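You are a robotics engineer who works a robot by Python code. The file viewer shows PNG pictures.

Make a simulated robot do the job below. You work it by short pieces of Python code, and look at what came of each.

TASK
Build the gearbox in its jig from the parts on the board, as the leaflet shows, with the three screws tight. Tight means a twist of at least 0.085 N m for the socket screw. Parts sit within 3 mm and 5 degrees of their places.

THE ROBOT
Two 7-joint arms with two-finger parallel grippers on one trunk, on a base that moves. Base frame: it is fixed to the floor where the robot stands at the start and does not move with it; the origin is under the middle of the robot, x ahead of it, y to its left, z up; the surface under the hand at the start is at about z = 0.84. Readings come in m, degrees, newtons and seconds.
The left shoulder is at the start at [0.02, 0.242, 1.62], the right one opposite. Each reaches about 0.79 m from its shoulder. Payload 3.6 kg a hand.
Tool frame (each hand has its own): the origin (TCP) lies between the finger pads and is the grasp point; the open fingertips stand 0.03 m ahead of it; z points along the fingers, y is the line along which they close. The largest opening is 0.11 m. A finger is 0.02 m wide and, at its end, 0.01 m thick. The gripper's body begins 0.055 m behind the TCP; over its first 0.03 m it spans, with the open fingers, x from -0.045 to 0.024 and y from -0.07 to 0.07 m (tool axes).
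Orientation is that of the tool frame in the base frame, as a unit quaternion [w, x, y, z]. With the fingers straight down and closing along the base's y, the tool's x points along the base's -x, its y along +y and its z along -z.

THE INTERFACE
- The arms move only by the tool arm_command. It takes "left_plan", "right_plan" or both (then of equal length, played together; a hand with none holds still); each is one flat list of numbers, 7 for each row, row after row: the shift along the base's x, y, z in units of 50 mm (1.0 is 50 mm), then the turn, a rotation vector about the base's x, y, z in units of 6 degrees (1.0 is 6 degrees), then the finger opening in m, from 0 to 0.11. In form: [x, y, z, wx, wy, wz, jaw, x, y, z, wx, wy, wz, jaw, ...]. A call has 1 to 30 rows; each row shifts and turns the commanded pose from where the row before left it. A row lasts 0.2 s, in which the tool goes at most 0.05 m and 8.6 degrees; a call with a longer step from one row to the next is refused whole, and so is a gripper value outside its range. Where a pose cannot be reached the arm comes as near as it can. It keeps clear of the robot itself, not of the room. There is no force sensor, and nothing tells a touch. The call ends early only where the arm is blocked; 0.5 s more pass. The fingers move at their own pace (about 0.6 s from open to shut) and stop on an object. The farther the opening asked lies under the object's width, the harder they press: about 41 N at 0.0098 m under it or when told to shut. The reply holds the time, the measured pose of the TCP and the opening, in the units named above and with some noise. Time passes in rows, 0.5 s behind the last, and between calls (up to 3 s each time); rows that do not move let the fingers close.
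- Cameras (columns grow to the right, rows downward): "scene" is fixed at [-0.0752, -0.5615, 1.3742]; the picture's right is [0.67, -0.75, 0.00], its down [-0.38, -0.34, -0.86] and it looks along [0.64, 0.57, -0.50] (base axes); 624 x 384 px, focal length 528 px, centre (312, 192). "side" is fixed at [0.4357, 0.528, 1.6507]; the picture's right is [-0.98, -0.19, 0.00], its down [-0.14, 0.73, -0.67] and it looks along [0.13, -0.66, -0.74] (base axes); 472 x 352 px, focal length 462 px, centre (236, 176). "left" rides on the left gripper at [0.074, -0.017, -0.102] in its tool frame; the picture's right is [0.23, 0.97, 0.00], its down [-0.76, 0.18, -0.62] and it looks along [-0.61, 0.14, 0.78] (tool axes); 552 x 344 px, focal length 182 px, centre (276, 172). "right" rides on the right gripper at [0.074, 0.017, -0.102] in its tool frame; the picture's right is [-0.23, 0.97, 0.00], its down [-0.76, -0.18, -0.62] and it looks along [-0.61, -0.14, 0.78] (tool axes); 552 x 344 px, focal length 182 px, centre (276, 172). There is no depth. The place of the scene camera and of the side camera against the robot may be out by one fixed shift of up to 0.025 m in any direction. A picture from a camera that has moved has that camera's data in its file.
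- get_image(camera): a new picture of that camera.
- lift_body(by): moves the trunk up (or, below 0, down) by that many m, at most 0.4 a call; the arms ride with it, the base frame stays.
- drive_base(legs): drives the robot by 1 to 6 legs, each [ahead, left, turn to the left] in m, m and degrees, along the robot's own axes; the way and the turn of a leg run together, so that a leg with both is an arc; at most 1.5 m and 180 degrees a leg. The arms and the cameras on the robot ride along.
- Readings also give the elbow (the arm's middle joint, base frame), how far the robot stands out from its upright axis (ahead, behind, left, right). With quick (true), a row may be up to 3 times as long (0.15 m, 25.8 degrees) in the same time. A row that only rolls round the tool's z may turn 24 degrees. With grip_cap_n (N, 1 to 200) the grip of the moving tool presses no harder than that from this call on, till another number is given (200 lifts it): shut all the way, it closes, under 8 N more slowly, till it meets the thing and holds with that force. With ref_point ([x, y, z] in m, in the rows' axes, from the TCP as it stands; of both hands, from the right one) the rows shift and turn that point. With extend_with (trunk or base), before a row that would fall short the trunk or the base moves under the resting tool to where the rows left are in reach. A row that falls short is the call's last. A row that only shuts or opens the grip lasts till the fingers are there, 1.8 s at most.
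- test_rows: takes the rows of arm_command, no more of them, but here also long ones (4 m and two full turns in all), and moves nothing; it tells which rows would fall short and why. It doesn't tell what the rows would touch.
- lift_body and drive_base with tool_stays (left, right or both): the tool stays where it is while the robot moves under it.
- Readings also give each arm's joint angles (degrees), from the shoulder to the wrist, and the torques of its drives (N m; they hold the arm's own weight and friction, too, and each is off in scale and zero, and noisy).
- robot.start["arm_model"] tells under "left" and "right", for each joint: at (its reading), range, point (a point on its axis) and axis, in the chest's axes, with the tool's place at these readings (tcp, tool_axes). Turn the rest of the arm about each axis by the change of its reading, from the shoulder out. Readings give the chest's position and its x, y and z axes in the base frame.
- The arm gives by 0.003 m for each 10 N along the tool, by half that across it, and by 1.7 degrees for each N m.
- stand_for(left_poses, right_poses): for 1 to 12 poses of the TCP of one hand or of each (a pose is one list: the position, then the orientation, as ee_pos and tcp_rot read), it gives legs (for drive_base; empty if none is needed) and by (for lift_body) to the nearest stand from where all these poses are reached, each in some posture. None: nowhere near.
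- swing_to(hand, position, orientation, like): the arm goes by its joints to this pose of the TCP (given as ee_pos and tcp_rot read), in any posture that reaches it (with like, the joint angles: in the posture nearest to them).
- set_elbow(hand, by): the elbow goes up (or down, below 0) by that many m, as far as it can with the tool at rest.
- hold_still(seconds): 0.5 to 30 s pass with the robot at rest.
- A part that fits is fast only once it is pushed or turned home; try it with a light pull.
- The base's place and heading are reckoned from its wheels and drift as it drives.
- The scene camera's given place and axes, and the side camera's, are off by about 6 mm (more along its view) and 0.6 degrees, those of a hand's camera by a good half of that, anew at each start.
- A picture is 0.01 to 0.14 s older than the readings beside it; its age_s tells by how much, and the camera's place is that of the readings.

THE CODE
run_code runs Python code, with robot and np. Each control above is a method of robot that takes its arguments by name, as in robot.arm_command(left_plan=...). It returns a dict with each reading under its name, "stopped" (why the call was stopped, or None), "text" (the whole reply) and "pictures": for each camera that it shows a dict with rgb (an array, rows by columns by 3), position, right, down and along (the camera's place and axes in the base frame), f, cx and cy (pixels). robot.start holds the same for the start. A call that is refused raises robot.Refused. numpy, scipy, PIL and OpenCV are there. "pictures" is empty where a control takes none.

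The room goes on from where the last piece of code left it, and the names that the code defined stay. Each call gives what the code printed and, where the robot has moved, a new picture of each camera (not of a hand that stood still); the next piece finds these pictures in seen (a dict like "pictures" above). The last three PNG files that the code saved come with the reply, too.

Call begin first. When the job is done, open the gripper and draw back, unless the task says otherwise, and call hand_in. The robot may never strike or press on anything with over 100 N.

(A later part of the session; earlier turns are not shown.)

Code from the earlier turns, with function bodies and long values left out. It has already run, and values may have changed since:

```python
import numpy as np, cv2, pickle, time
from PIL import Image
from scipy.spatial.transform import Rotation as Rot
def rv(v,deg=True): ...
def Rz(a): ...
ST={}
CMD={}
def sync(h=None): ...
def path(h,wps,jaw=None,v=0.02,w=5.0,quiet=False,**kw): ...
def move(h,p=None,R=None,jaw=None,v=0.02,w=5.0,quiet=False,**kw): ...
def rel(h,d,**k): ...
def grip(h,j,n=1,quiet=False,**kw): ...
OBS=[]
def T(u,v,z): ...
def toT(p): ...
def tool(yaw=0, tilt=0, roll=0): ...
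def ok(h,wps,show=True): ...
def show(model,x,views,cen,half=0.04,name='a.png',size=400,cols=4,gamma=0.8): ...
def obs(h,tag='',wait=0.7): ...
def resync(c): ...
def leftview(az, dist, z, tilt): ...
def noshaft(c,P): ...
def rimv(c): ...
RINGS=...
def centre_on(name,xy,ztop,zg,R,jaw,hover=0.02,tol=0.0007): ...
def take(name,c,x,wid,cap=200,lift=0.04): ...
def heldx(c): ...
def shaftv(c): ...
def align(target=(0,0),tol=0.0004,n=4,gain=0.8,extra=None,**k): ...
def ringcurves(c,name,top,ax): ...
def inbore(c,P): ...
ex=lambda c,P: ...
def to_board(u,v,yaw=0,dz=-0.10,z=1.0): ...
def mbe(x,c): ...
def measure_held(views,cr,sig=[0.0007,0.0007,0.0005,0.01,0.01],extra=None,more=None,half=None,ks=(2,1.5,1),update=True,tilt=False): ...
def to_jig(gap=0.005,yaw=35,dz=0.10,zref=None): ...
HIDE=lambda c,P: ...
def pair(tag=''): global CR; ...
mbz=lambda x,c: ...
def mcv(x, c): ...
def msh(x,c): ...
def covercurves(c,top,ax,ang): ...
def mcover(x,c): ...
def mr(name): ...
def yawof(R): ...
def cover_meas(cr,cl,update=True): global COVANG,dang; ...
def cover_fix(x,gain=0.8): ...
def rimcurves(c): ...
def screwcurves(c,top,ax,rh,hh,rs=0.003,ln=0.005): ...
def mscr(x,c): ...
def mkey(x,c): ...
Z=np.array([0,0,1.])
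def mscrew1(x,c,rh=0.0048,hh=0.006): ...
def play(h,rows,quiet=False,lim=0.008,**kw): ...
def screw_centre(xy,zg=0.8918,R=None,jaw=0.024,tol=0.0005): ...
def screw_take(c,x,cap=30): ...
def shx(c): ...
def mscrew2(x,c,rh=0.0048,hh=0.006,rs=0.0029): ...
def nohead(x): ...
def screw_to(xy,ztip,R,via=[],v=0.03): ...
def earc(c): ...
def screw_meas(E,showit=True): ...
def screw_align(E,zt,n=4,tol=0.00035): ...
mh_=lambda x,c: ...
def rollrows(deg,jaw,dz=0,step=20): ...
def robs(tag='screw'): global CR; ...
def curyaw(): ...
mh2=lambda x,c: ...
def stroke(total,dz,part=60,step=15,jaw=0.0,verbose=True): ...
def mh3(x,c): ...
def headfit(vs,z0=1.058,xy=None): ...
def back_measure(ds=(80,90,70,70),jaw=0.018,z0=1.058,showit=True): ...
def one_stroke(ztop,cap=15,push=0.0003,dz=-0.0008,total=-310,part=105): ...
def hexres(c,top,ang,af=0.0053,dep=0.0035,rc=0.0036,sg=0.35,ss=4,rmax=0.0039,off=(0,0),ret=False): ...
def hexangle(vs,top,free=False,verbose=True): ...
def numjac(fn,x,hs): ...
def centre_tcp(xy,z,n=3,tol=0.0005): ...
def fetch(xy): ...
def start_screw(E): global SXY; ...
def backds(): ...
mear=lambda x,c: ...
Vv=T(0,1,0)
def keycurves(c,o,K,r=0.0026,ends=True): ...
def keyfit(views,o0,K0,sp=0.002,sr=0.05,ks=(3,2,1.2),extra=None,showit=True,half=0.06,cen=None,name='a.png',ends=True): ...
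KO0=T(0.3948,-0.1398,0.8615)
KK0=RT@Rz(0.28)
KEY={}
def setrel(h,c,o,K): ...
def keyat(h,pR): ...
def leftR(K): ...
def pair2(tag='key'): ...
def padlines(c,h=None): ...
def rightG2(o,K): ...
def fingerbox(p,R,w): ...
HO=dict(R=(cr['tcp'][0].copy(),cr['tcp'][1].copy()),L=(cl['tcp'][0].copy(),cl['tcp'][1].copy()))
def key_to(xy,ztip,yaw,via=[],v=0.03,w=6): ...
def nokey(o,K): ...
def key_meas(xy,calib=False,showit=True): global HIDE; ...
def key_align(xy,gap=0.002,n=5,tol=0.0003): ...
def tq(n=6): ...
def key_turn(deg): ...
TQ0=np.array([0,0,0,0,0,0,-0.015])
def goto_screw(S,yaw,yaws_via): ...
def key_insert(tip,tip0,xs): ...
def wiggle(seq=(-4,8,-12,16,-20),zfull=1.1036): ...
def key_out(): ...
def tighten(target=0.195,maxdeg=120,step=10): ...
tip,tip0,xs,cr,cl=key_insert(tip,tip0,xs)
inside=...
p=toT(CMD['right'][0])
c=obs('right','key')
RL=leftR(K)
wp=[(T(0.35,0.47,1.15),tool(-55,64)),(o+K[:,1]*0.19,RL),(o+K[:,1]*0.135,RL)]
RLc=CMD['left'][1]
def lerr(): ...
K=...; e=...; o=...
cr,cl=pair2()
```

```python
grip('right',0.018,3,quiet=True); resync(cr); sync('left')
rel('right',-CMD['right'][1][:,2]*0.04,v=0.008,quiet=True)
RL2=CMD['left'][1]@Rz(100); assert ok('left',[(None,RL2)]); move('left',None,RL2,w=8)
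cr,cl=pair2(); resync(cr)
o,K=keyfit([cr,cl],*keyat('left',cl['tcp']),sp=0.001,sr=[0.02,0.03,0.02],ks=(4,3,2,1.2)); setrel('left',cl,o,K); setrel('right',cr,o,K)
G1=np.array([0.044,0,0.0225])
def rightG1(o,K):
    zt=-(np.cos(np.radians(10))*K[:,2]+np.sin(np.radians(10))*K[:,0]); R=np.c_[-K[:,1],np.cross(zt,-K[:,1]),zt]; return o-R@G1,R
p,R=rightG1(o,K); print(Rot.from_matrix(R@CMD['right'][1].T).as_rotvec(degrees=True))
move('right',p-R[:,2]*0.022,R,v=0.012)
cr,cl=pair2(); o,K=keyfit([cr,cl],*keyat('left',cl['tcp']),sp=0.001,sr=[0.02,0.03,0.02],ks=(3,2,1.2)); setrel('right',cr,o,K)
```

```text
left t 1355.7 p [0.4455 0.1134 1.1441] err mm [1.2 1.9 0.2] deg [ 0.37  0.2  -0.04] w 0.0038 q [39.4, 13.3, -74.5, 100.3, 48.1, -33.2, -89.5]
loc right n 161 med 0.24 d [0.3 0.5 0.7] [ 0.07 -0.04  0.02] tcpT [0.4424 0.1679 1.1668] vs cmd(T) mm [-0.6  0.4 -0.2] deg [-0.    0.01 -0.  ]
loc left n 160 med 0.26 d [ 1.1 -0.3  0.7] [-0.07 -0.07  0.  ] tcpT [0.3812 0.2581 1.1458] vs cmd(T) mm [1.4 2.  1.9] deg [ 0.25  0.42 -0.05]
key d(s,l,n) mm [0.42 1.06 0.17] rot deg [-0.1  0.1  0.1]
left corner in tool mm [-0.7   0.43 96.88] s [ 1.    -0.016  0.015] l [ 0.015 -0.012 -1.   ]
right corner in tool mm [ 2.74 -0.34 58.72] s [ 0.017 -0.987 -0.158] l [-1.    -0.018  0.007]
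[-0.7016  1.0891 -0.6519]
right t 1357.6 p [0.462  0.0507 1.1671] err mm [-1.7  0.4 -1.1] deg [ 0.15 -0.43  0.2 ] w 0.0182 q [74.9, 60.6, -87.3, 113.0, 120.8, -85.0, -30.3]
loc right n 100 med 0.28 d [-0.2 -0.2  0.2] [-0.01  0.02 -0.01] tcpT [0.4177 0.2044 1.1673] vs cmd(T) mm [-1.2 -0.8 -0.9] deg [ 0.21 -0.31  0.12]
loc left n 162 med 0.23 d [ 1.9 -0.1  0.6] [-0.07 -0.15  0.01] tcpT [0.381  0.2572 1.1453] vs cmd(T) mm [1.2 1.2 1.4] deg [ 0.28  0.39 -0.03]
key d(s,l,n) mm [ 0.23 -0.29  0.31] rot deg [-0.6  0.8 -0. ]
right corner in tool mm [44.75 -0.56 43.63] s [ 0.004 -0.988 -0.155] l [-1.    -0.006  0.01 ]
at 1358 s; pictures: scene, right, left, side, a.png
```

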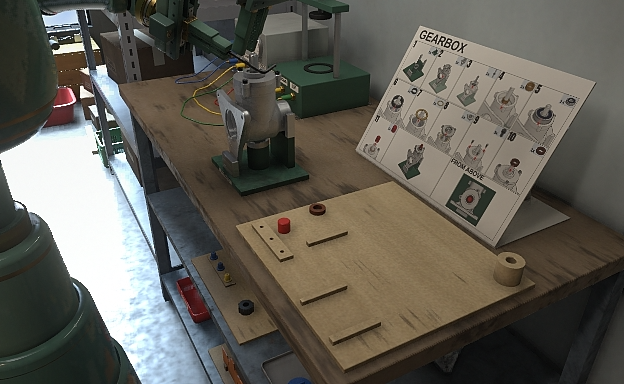

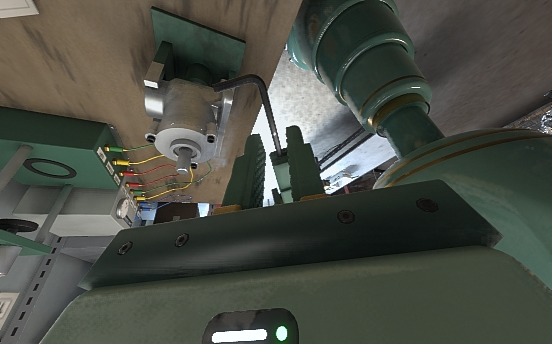

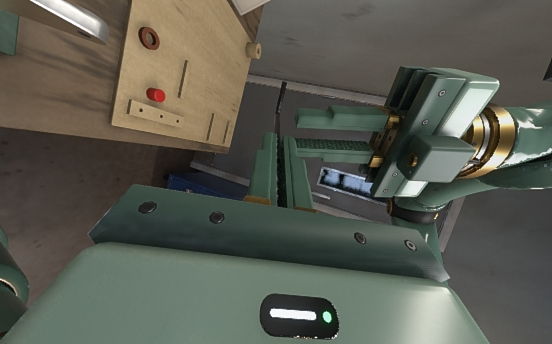

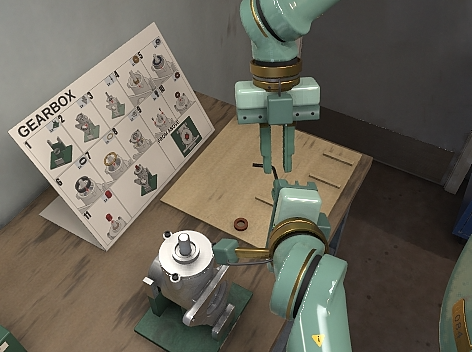

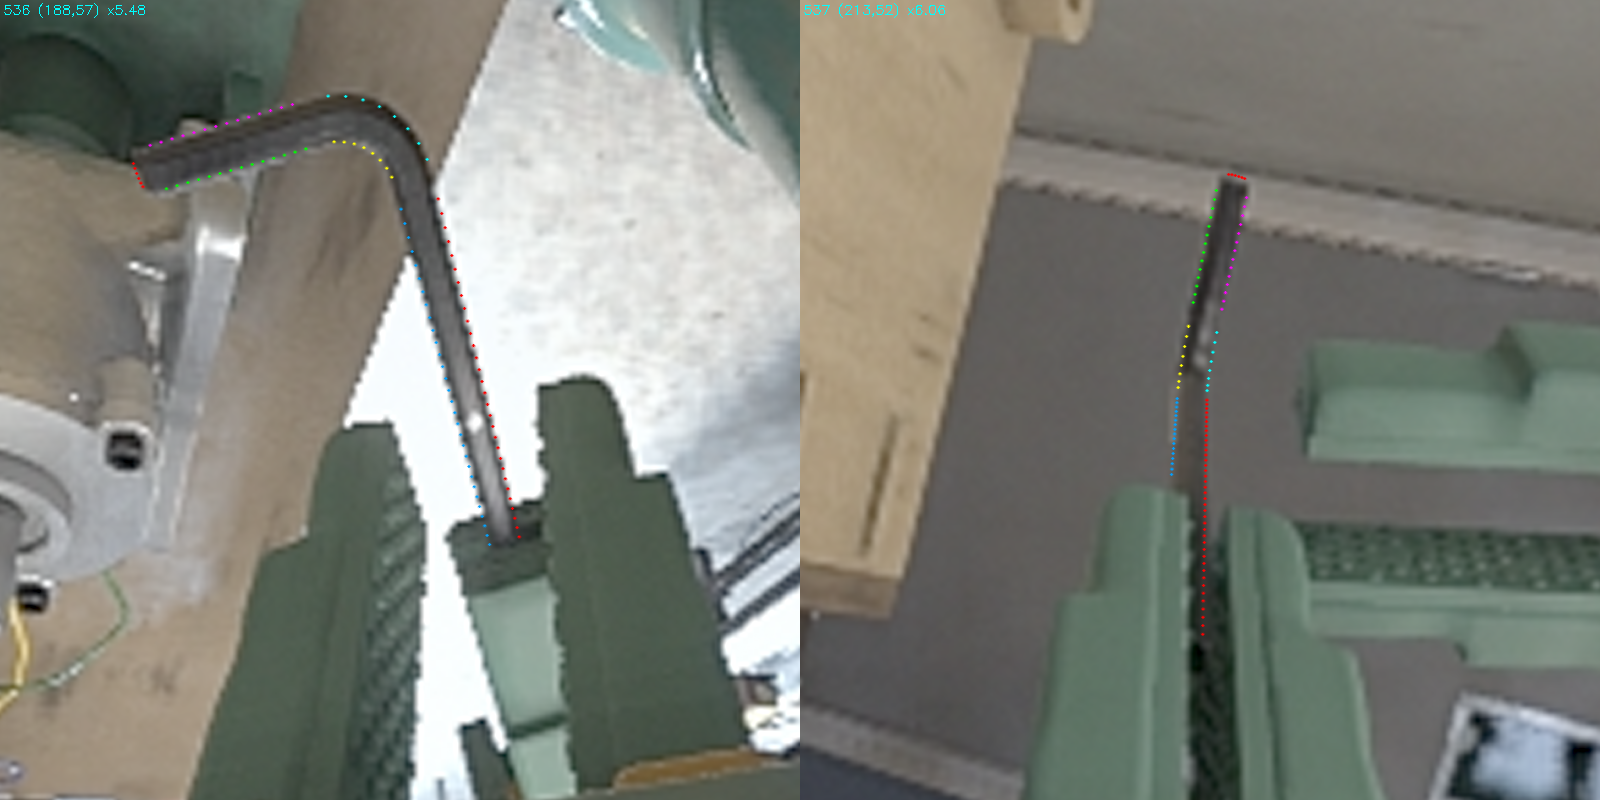

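```python
Rc_=CMD['right'][1]
def rerr(): return KEY['right'][0]+KEY['right'][1][:,1]*0.044-np.array([0,0,0.0225])
rel('right',Rc_@rerr(),v=0.006,quiet=True)
for it in range(3):
    cr,cl=pair2(); o,K=keyfit([cr,cl],*keyat('left',cl['tcp']),sp=0.001,sr=[0.02,0.03,0.02],ks=(3,2,1.2)); setrel('right',cr,o,K)
    e=rerr(); print('err',(e*1000).round(1))
    if (np.abs(e[1:]).max()<0.0008 and abs(e[0])<0.002) or it==2: break
    rel('right',Rc_@e*0.8,v=0.002,quiet=True)
assert np.abs(e[1:]).max()<0.0015
grip('right',0.0,3,grip_cap_n=200); print(ST['left_grip_width'],ST['right_grip_width'])
```

```text
loc right n 95 med 0.30 d [-0.1  0.4  0.4] [ 0.04  0.01 -0.02] tcpT [0.415  0.2108 1.1472] vs cmd(T) mm [-0.2 -0.1 -0.5] deg [ 0.26 -0.31  0.14]
loc left n 156 med 0.23 d [ 1.9 -0.1  0.6] [-0.06 -0.14  0.01] tcpT [0.381  0.2573 1.1454] vs cmd(T) mm [1.2 1.3 1.5] deg [ 0.28  0.39 -0.02]
key d(s,l,n) mm [ 0.34 -0.78  0.41] rot deg [-0.8  1.   0.2]
right corner in tool mm [44.52  1.24 22.24] s [ 0.001 -0.988 -0.151] l [-1.    -0.003  0.014]
err [0.5 1.1 0.4]
loc right n 107 med 0.31 d [-0.   0.1 -0.2] [-0.02 -0.   -0.01] tcpT [0.4141 0.2106 1.1475] vs cmd(T) mm [-0.5  0.4  0.1] deg [ 0.15 -0.31  0.15]
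loc left n 159 med 0.23 d [ 1.9 -0.1  0.6] [-0.06 -0.13  0.02] tcpT [0.3811 0.2574 1.1454] vs cmd(T) mm [1.2 1.3 1.5] deg [ 0.28  0.4  -0.02]
key d(s,l,n) mm [ 0.37 -0.17  0.31] rot deg [-0.6  0.9  0.1]
right corner in tool mm [44.21  0.22 22.46] s [ 0.002 -0.988 -0.154] l [-1.    -0.004  0.01 ]
err [0.2 0.1 0.4]
right t 1362.2 p [0.4608 0.0574 1.1473] err mm [-0.6  0.9 -0.1] deg [ 0.02 -0.19  0.16] w 0.0044 q [72.3, 59.2, -87.7, 112.1, 117.5, -82.4, -30.9]
0.0038 0.0044
at 1362 s; pictures: scene, right, side, a.png
```

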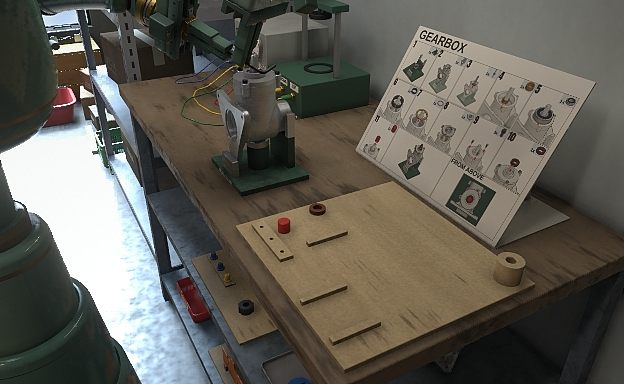

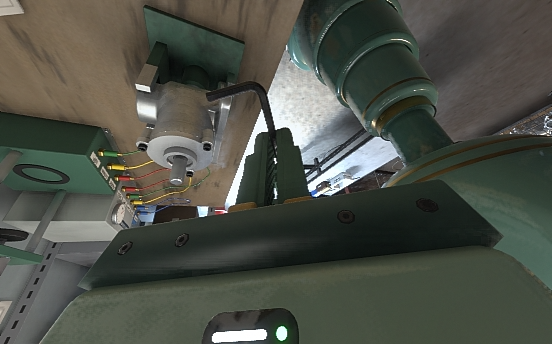

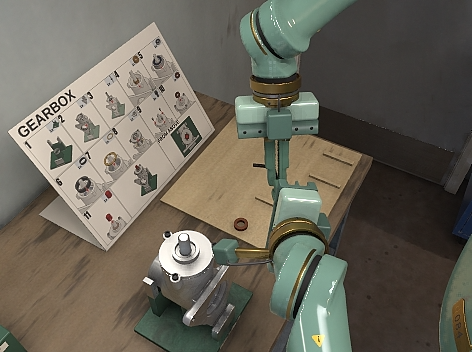

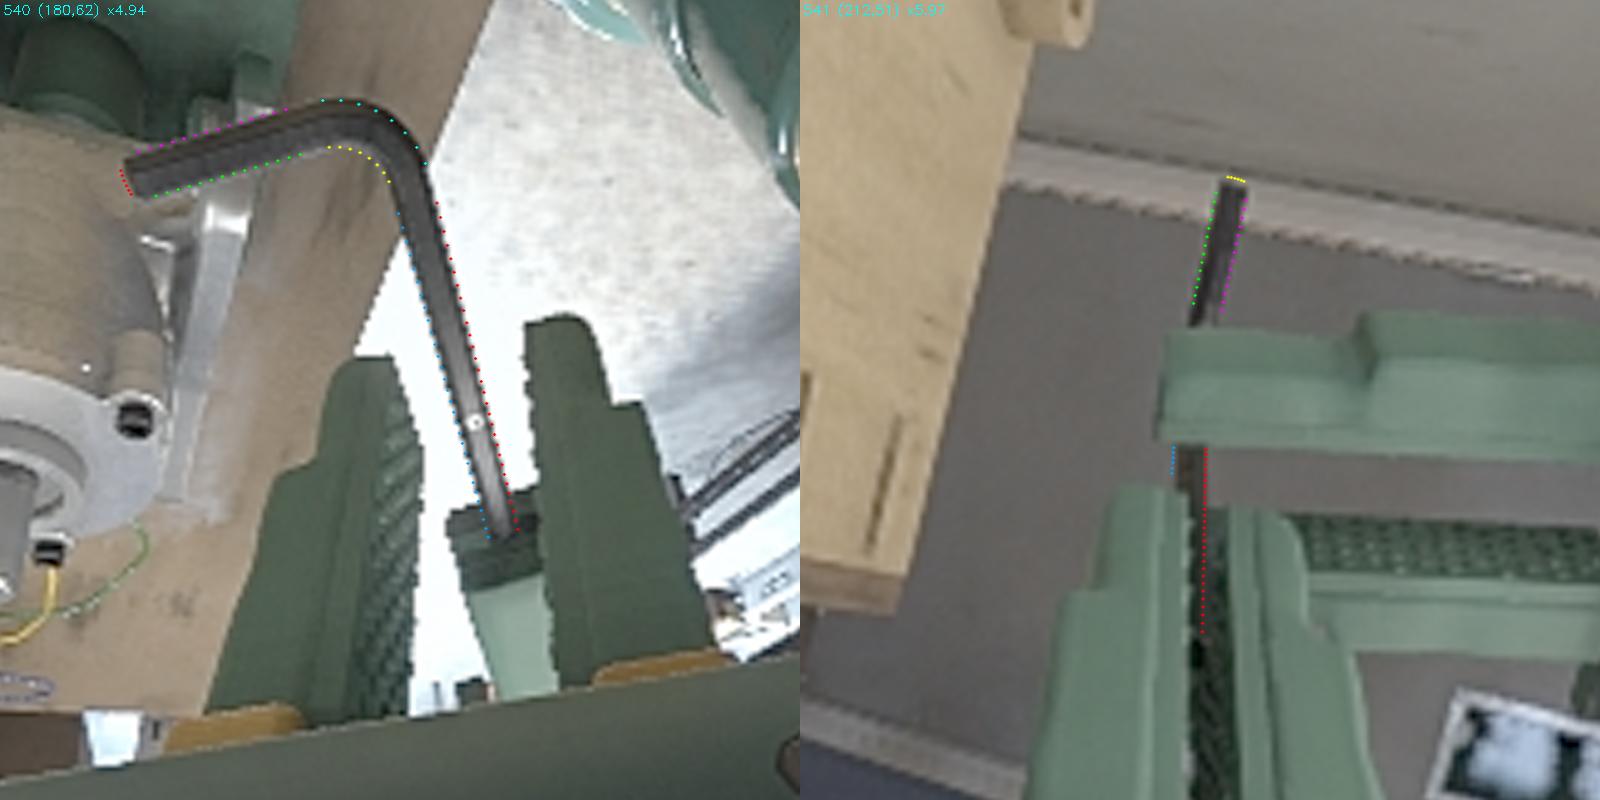

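```python
grip('left',0.022,3,quiet=True); resync(cl); resync(cr)
rel('left',-CMD['left'][1][:,2]*0.05,v=0.008,quiet=True)
cr,cl=pair2(); o,K=keyfit([cr,cl],*keyat('right',cr['tcp']),sp=0.001,sr=[0.02,0.1,0.02],ks=(3,2,1.2),name='b.png'); setrel('right',cr,o,K)
resync(cl); resync(cr)
p,R=leftview(-55,0.135,1.13,62)
wp=[(T(0.33,0.34,1.175),tool(-55,70,70)),(T(0.35,0.45,1.17),tool(-55,66,20)),leftview(-55,0.17,1.13,62)]
assert ok('left',wp); path('left',wp,v=0.025,w=6,quiet=True); grip('left',0.11,2,quiet=True); move('left',p,R,v=0.015)
Rp=KK0@KEY['right'][1].T; pp=KO0-Rp@KEY['right'][0]; print('tool z',toT(Rp[:,2]))
wp=[(T(0.45,0.10,1.11),tool(110,10)),(T(0.44,-0.05,1.0),rv(Vv*5)@tool(90,0)),(pp+Z*0.02,Rp)]
assert ok('right',wp+[(pp,Rp)]); path('right',wp,v=0.025,w=5)
c=obs('right','key'); resync(c); o,K=keyfit([c],*keyat('right',c['tcp']),sp=0.0005,sr=[0.005,0.03,0.005],ks=(2,1.2)); print('corner',toT(o),'s',toT(K[:,0]),'l',toT(K[:,1]))
```

```text
loc right n 94 med 0.32 d [-0.1  1.   0. ] [0.07 0.   0.04] tcpT [0.4133 0.2113 1.1469] vs cmd(T) mm [-0.8  0.7 -0.6] deg [-0.03 -0.04 -0.06]
loc left n 143 med 0.24 d [ 1.  -0.5  0.2] [-0.07 -0.11  0.02] tcpT [0.3546 0.2948 1.1634] vs cmd(T) mm [-0.2 -1.1 -0.1] deg [ 0.03  0.02 -0.01]
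key d(s,l,n) mm [-0.62 -0.13 -0.56] rot deg [ 1.2 -1.1 -0.6]
right corner in tool mm [44.35  0.75 23.12] s [ 0.012 -0.985 -0.173] l [-1.    -0.01  -0.012]
left t 1371.9 p [0.5418 0.2994 1.1277] err mm [-0.8  1.3 -2.3] deg [-0.15  0.06  0.03] w 0.1096 q [38.7, 33.3, -58.2, 96.0, 97.9, -44.1, -32.4]
tool z [-0.1734 -0.0131 -0.9848]
right t 1376.0 p [ 0.3412 -0.2287  0.9044] err mm [-1.4 -3.5  0.7] deg [ 0.12  0.42 -0.33] w 0.0044 q [43.3, 68.1, -98.4, 75.6, 103.4, -51.5, -49.9]
loc right n 16 med 0.32 d [0.6 0.6 0.2] [ 0.02 -0.04  0.04] tcpT [ 0.4    -0.0973  0.9048] vs cmd(T) mm [ 1.2 -2.2  1.2] deg [-0.02  0.28 -0.2 ]
key d(s,l,n) mm [-0.15  0.38 -0.84] rot deg [-0.1 -2.2 -0.3]
corner [ 0.3956 -0.1416  0.8819] s [ 0.9994 -0.0033  0.0339] l [ 0.0034  1.     -0.0014]
at 1377 s; pictures: scene, right, left, side, b.png, a.png
```

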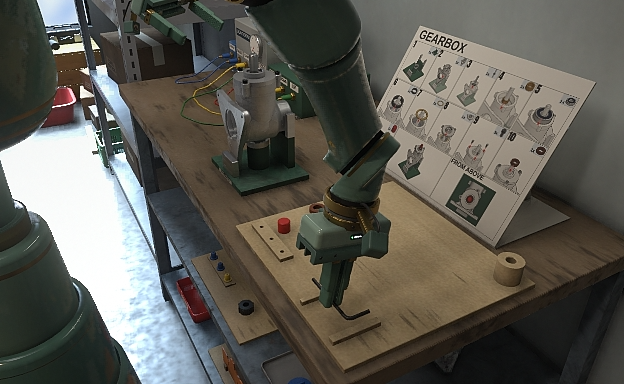

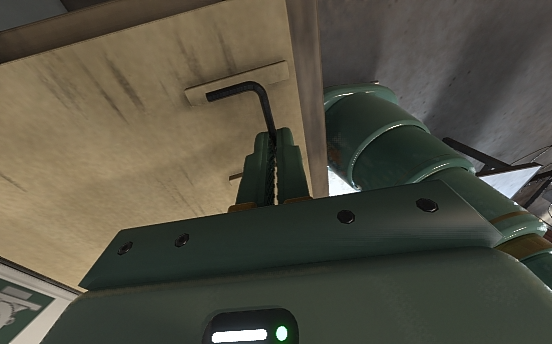

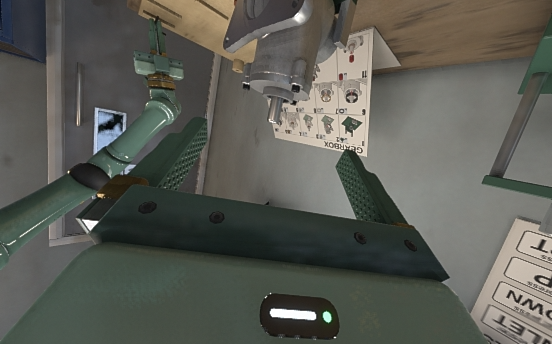

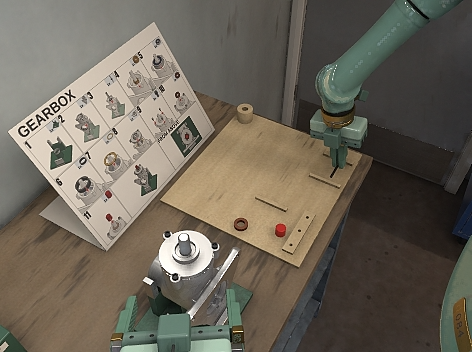

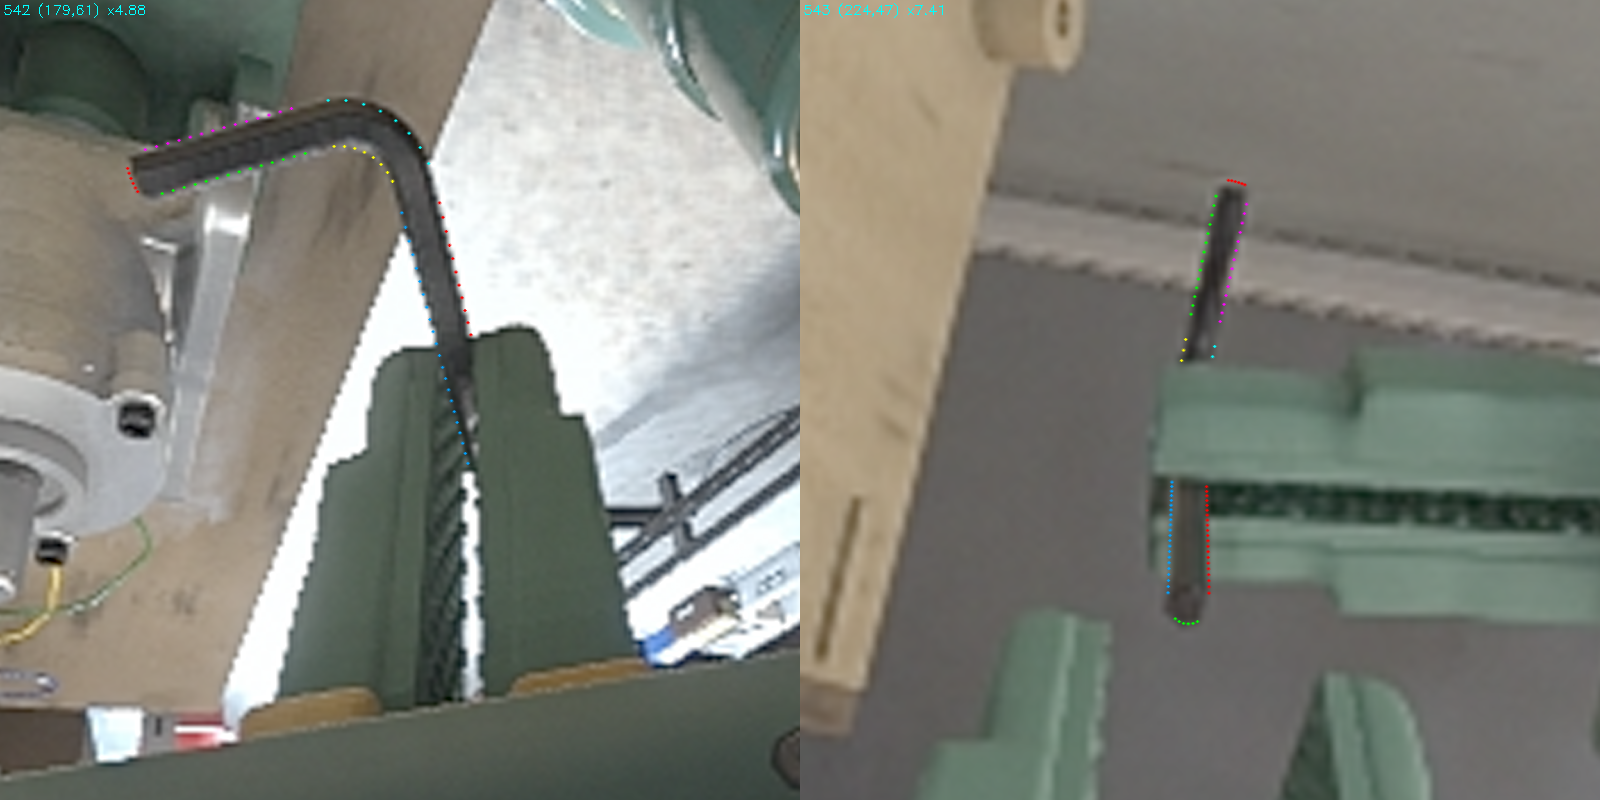

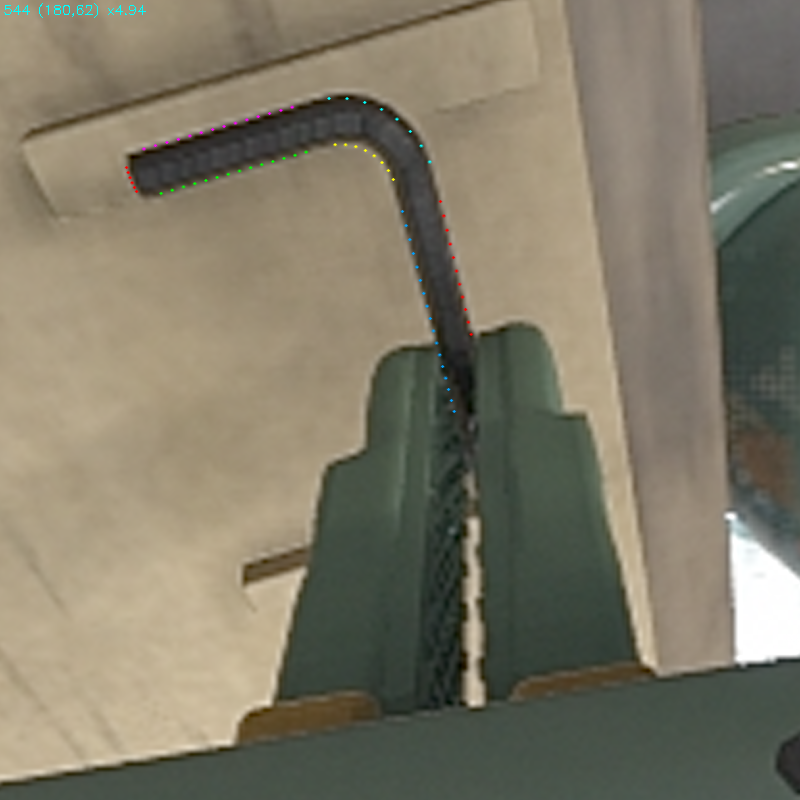

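```python
rel('right',KO0-o+Z*0.004,v=0.005,quiet=True)
c=obs('right','key'); o,K=keyat('right',c['tcp']); print(toT(o))
rel('right',(KO0-o)*[0.5,0.5,1]-Z*0.0006,v=0.0015); print(ST['right_joint torques'])
c=obs('right','key'); o,K=keyat('right',c['tcp']); print(toT(o)); assert o[2]<0.8630
grip('right',0.013,3,quiet=True); rel('right',-CMD['right'][1][:,2]*0.015,v=0.004,quiet=True); rel('right',[0,0,0.035],jaw=0.03,v=0.012)
c=obs('right','key'); resync(c); o,K=keyfit([c],KO0,KK0,sp=[0.003,0.003,0.0002],sr=[0.001,0.002,0.05],ks=(4,3,2,1.2))
```

```text
loc right n 17 med 0.40 d [-0.2  0.7  0.5] [ 0.03 -0.01 -0.01] tcpT [ 0.3986 -0.0953  0.8883] vs cmd(T) mm [-0.6  0.2 -0.1] deg [0.03 0.01 0.08]
[ 0.3944 -0.1399  0.8662]
right t 1379.5 p [ 0.3427 -0.2248  0.8829] err mm [-0.4  0.9 -0.3] deg [ 0.03 -0.02  0.12] w 0.0041 q [41.1, 64.4, -97.9, 70.5, 104.2, -49.6, -52.3]
[6.43, 8.33, 3.68, -0.64, -0.11, 0.03, -0.04]
loc right n 14 med 0.26 d [-0.   0.4  0.2] [ 0.02 -0.01 -0.01] tcpT [ 0.3991 -0.0944  0.8838] vs cmd(T) mm [-0.3  1.1  0.6] deg [0.01 0.03 0.05]
[ 0.3949 -0.139   0.8617]
right t 1383.6 p [ 0.3458 -0.226   0.9329] err mm [ 0.1  0.5 -0.1] deg [-0.15  0.01 -0.18] w 0.03 q [46.1, 73.2, -97.0, 83.3, 101.8, -56.4, -44.9]
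loc right n 24 med 0.31 d [-0.1  0.8  0.4] [ 0.04 -0.02  0.02] tcpT [ 0.4019 -0.0945  0.9331] vs cmd(T) mm [-0.2  0.8  0.1] deg [-0.    0.04 -0.1 ]
key d(s,l,n) mm [ 1.18  1.11 -0.16] rot deg [-0.  -0.  -0.4]
at 1384 s; pictures: scene, right, side, a.png
```

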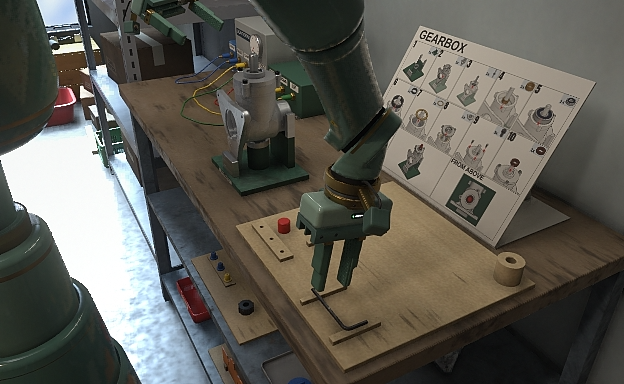

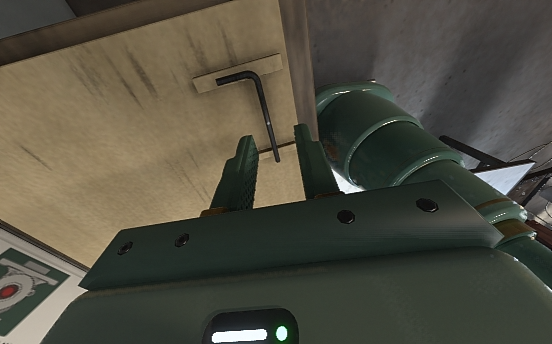

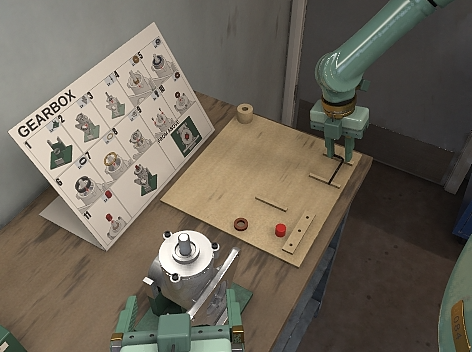

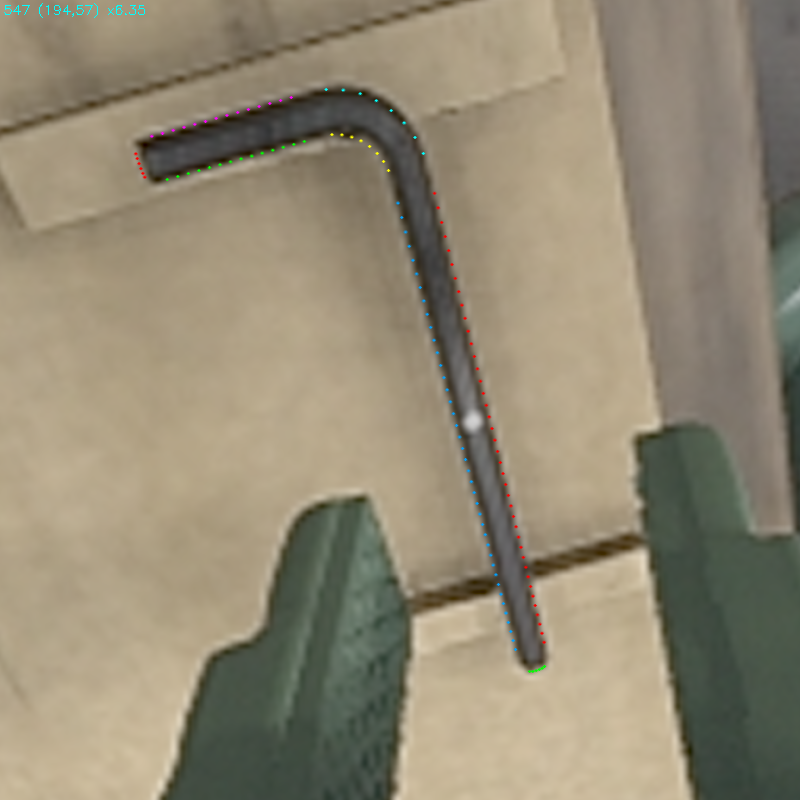

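```python
print(RINGS['seal'],RINGS['cap'])
wp=[(T(0.44,-0.05,1.0),tool(70,0)),(T(0.50,0.10,0.98),tool(20,0)),(T(0.5114,0.1459,0.92),tool(0,0))]
print(ok('right',wp+[(T(0.5114,0.1459,0.882),tool(0,0))]))
assert ok('right',wp); path('right',wp,jaw=0.05,v=0.025,w=6)
c=obs('right','seal'); resync(c)
show(None,None,[c],T(0.5114,0.1459,0.856),0.025,size=800,gamma=0.6)
ims=[Image.fromarray(OBS[0]['rgb'][70:170,10:130]).resize((840,700),Image.BICUBIC).rotate(180),Image.fromarray(OBS[2]['rgb'][0:100,90:210]).resize((840,700),Image.BICUBIC).rotate(180)]
Image.fromarray(np.hstack([np.array(i) for i in ims])).save('b.png')
```

```text
{'ro': 0.0149, 'ri': 0.0085, 'h': 0.0085} {'ro': 0.0108, 'ri': 0, 'h': 0.0195}
True
right t 1388.0 p [ 0.5311 -0.0384  0.9189] err mm [ 0.6 -1.5 -1.1] deg [-0.19  0.27  0.09] w 0.05 q [54.1, 40.1, -92.0, 67.5, 89.5, -66.3, 71.6]
loc right n 143 med 0.33 d [0.5 0.2 0.5] [ 0.02 -0.04 -0.02] tcpT [0.5121 0.1447 0.9205] vs cmd(T) mm [ 0.7 -1.2  0.5] deg [-0.18  0.19  0.27]
at 1389 s; pictures: scene, right, side, a.png, b.png
```

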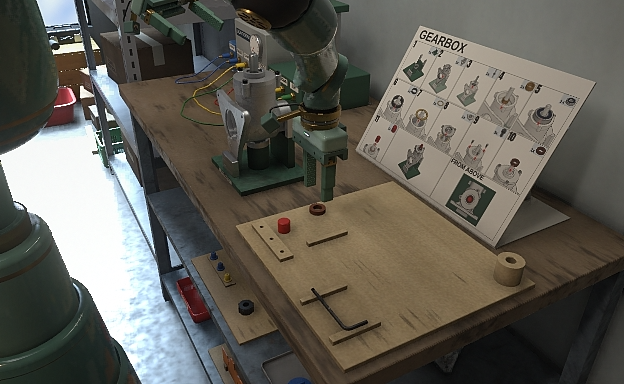

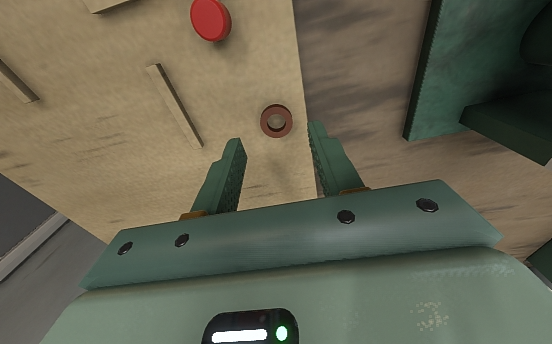

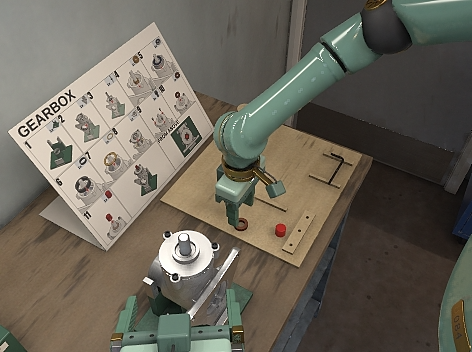

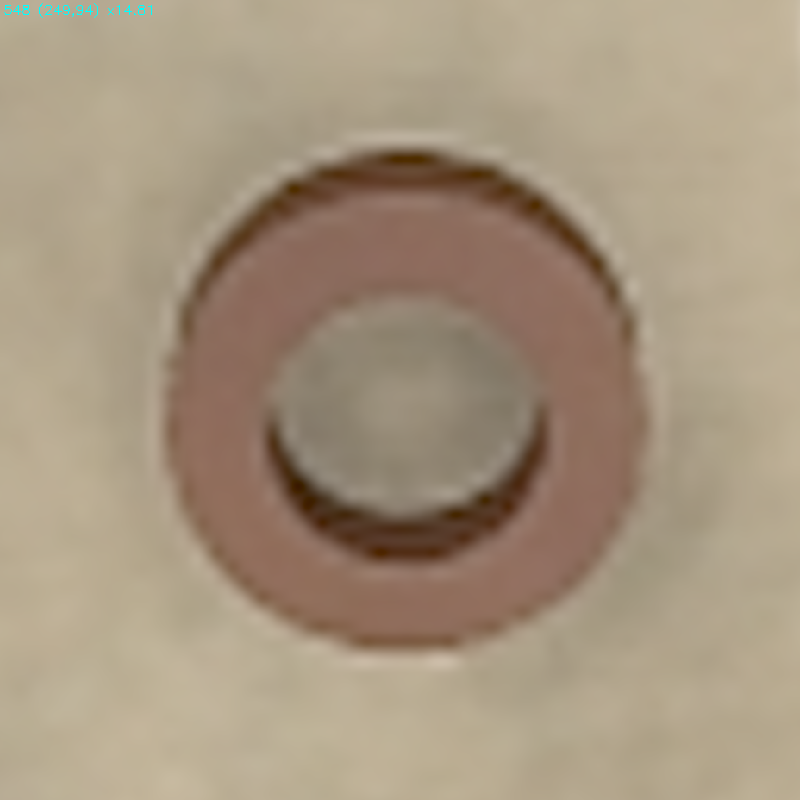

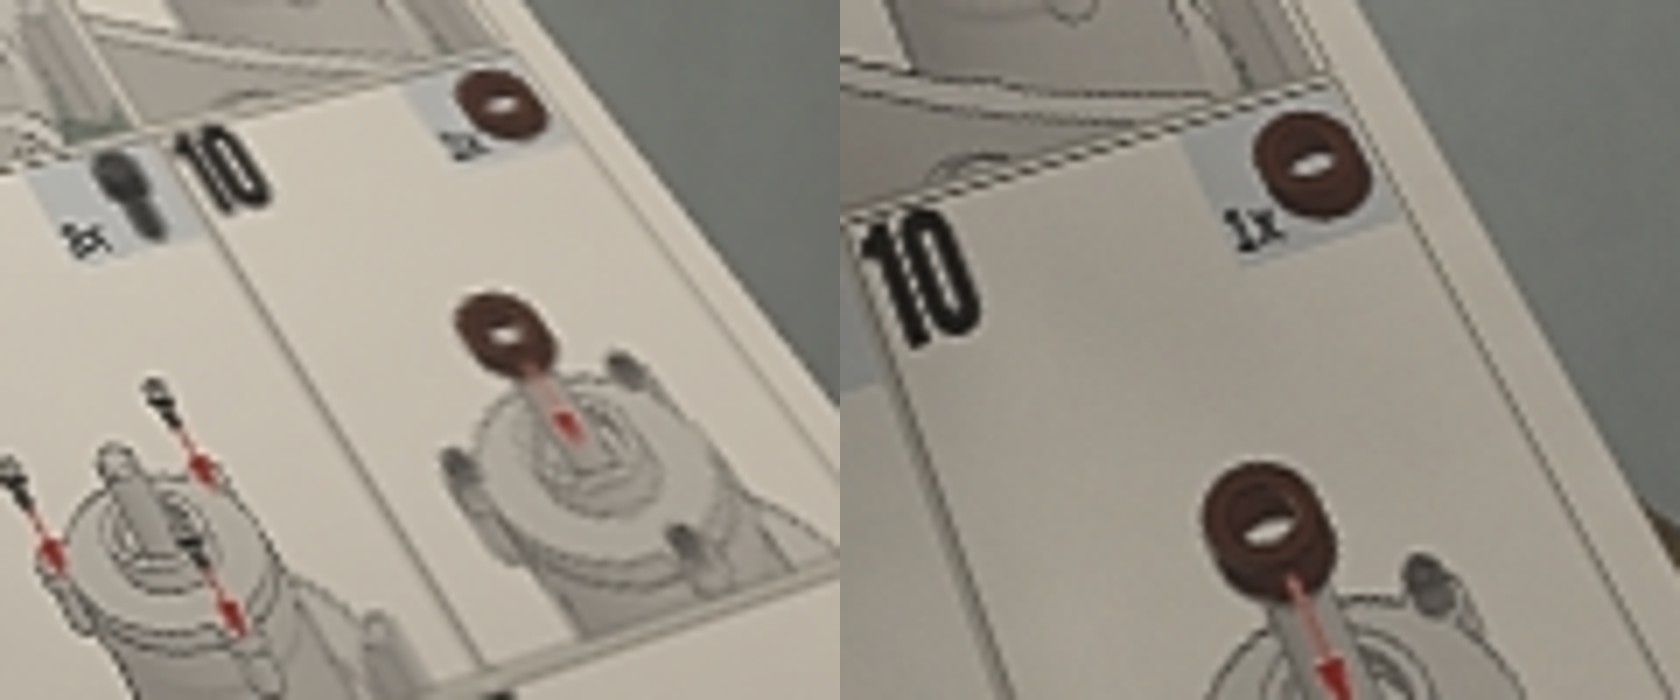

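```python
c,x=centre_on('seal',(0.5114,0.1459),0.8598,0.8838,tool(0,0),0.042)
c=take('seal',c,x,0.030,cap=30); resync(c)
```

```text
loc right n 117 med 0.32 d [ 0.  -0.3  1.2] [ 0.1  -0.1   0.04] tcpT [0.5107 0.1458 0.9039] vs cmd(T) mm [-0.7 -0.1  0.1] deg [-0.01 -0.37 -0.29]
fit [ 0.5115  0.1458  0.8599 -0.0014  0.0004] sd [0.08 0.04 0.16 1.94 1.96] n 125 med 0.13
loc right n 98 med 0.42 d [ 0.7 -0.2  1.2] [ 0.02 -0.07  0.03] tcpT [0.5118 0.1476 0.884 ] vs cmd(T) mm [0.3 1.7 0.2] deg [0.2  0.14 0.19]
fit [ 0.5116  0.1459  0.86   -0.0014  0.0001] sd [0.09 0.04 0.15 1.92 1.96] n 123 med 0.17
to go mm [-0.3 -1.7 -0.2]
loc right n 99 med 0.41 d [ 0.1 -0.6 -0.1] [ 0.01 -0.04  0.06] tcpT [0.5116 0.1459 0.883 ] vs cmd(T) mm [ 0.3  1.4 -0.6] deg [0.19 0.17 0.18]
fit [ 0.5116  0.1459  0.8599 -0.0014  0.0003] sd [0.08 0.04 0.14 1.92 1.95] n 124 med 0.14
to go mm [-0.  -0.1  0.8]
loc right n 96 med 0.42 d [0.8 0.  0.6] [ 0.01 -0.06  0.05] tcpT [0.5119 0.146  0.8837] vs cmd(T) mm [ 0.6  1.6 -0.6] deg [0.21 0.15 0.18]
fit [ 0.5116  0.1458  0.8599 -0.0012  0.0001] sd [0.08 0.04 0.14 1.92 1.96] n 125 med 0.14
to go mm [-0.3 -0.2  0.1]
right t 1396.8 p [ 0.5305 -0.037   0.8827] err mm [ 0.6  1.2 -1.6] deg [0.13 0.09 0.09] w 0.0288 q [50.3, 35.2, -90.9, 57.9, 88.8, -61.4, 65.4]
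right t 1398.8 p [ 0.5291 -0.0368  0.9234] err mm [-0.8  1.4 -0.9] deg [0.25 0.07 0.09] w 0.0288 q [55.3, 41.0, -93.4, 69.4, 90.0, -65.8, 72.4]
loc right n 139 med 0.30 d [ 0.2 -0.7  1.4] [ 0.01 -0.03 -0.01] tcpT [0.5111 0.1456 0.9244] vs cmd(T) mm [-0.2  1.2  0.1] deg [0.18 0.22 0.16]
fit [ 0.5115  0.1457  0.9    -0.0211  0.0033] sd [0.12 0.05 0.23 5.9  7.17] n 110 med 0.15
in hand mm [-0.54  0.02 24.37] axis [ 0.0249  0.0065 -0.9997] | off axis mm [  25.32 -208.65] top z 0.9000 tilt deg [-1.21  0.19]
at 1400 s; pictures: scene, right, side, a.png
```

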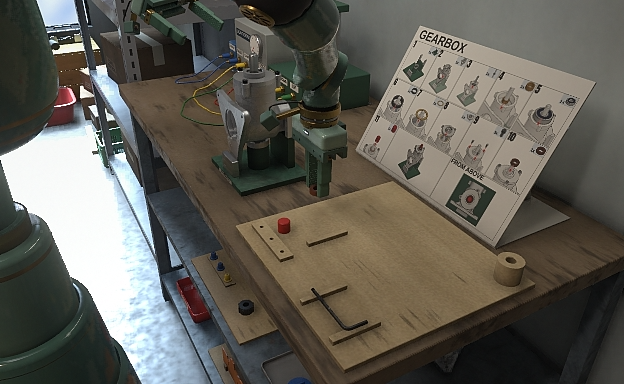

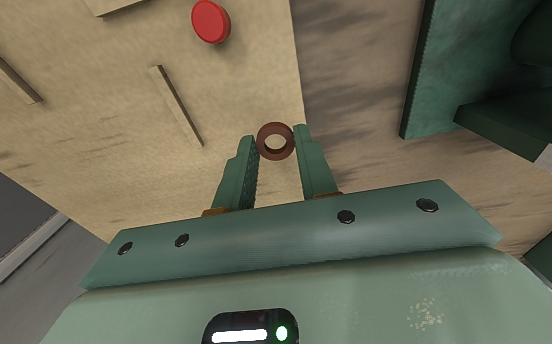

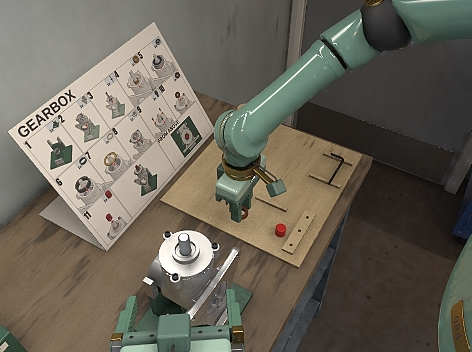

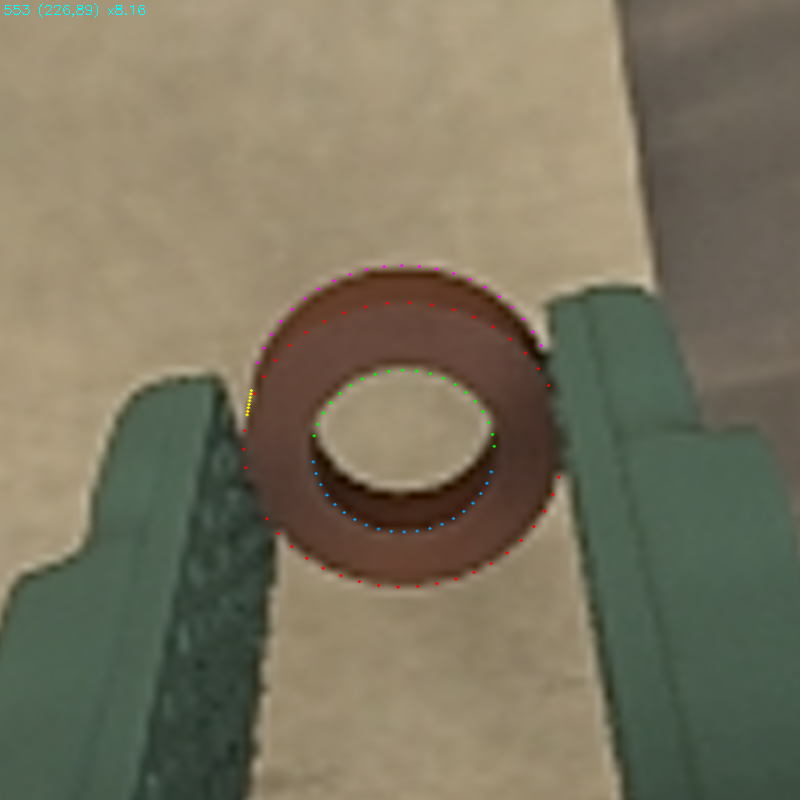

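```python
to_jig(gap=0.004,dz=0)
x,cr,cl=align(n=5,tol=0.0003)
```

```text
loc right n 263 med 0.12 d [ 0.4 -0.6  0.2] [-0.04 -0.04  0.05] tcpT [0.4852 0.3553 1.1239] vs cmd(T) mm [-0.7  1.3 -2. ] deg [-0.26 -0.35  0.01]
fit [ 0.485   0.3555  1.1005 -0.012  -0.0077] sd [0.06 0.04 0.09 4.78 6.09] n 153 med 0.20
in hand mm [-0.01  0.16 23.4 ] axis [ 0.0145 -0.0029 -0.9999] | off axis mm [-1.15  1.06] top z 1.1005 tilt deg [-0.69 -0.44]
loc right n 253 med 0.11 d [ 0.9 -0.  -0.3] [-0.01  0.    0.03] tcpT [0.4871 0.3541 1.1247] vs cmd(T) mm [ 0.3  0.9 -1.2] deg [-0.25 -0.34  0.01]
fit [ 0.4868  0.3543  1.1017 -0.0114 -0.0087] sd [0.06 0.04 0.09 4.74 6.26] n 153 med 0.19
in hand mm [ 0.13  0.2  23.17] axis [ 0.0145 -0.0038 -0.9999] | off axis mm [ 0.64 -0.13] top z 1.1017 tilt deg [-0.65 -0.5 ]
loc right n 253 med 0.12 d [ 0.5 -0.3 -0.9] [0.01 0.02 0.02] tcpT [0.4864 0.354  1.1243] vs cmd(T) mm [ 0.1  0.7 -1.6] deg [-0.26 -0.31 -0.01]
fit [ 0.4861  0.354   1.1009 -0.0134 -0.0074] sd [0.06 0.04 0.09 4.73 6.2 ] n 153 med 0.17
in hand mm [ 0.02  0.15 23.4 ] axis [ 0.0161 -0.0014 -0.9999] | off axis mm [-0.1  -0.39] top z 1.1009 tilt deg [-0.77 -0.42]
loc right n 258 med 0.13 d [ 0.4 -0.3 -1. ] [0.01 0.   0.02] tcpT [0.4863 0.3541 1.1242] vs cmd(T) mm [-0.1  0.5 -1.6] deg [-0.26 -0.33  0.  ]
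fit [ 0.4861  0.3541  1.1009 -0.0134 -0.0066] sd [0.06 0.04 0.09 4.73 6.23] n 152 med 0.17
in hand mm [ 0.03  0.15 23.38] axis [ 0.0154 -0.001  -0.9999] | off axis mm [-0.13 -0.34] top z 1.1009 tilt deg [-0.77 -0.38]
loc right n 253 med 0.13 d [ 0.1 -0.1  0.3] [-0.03  0.    0.07] tcpT [0.4872 0.3545 1.1241] vs cmd(T) mm [ 0.7  0.7 -1.7] deg [-0.27 -0.31 -0.01]
fit [ 0.4869  0.3545  1.101  -0.0115 -0.0061] sd [0.06 0.04 0.09 4.69 6.1 ] n 154 med 0.16
in hand mm [ 0.08  0.2  23.26] axis [ 0.0139 -0.0018 -0.9999] | off axis mm [0.65 0.11] top z 1.1010 tilt deg [-0.66 -0.35]
at 1412 s; pictures: scene, right, side, a.png
```

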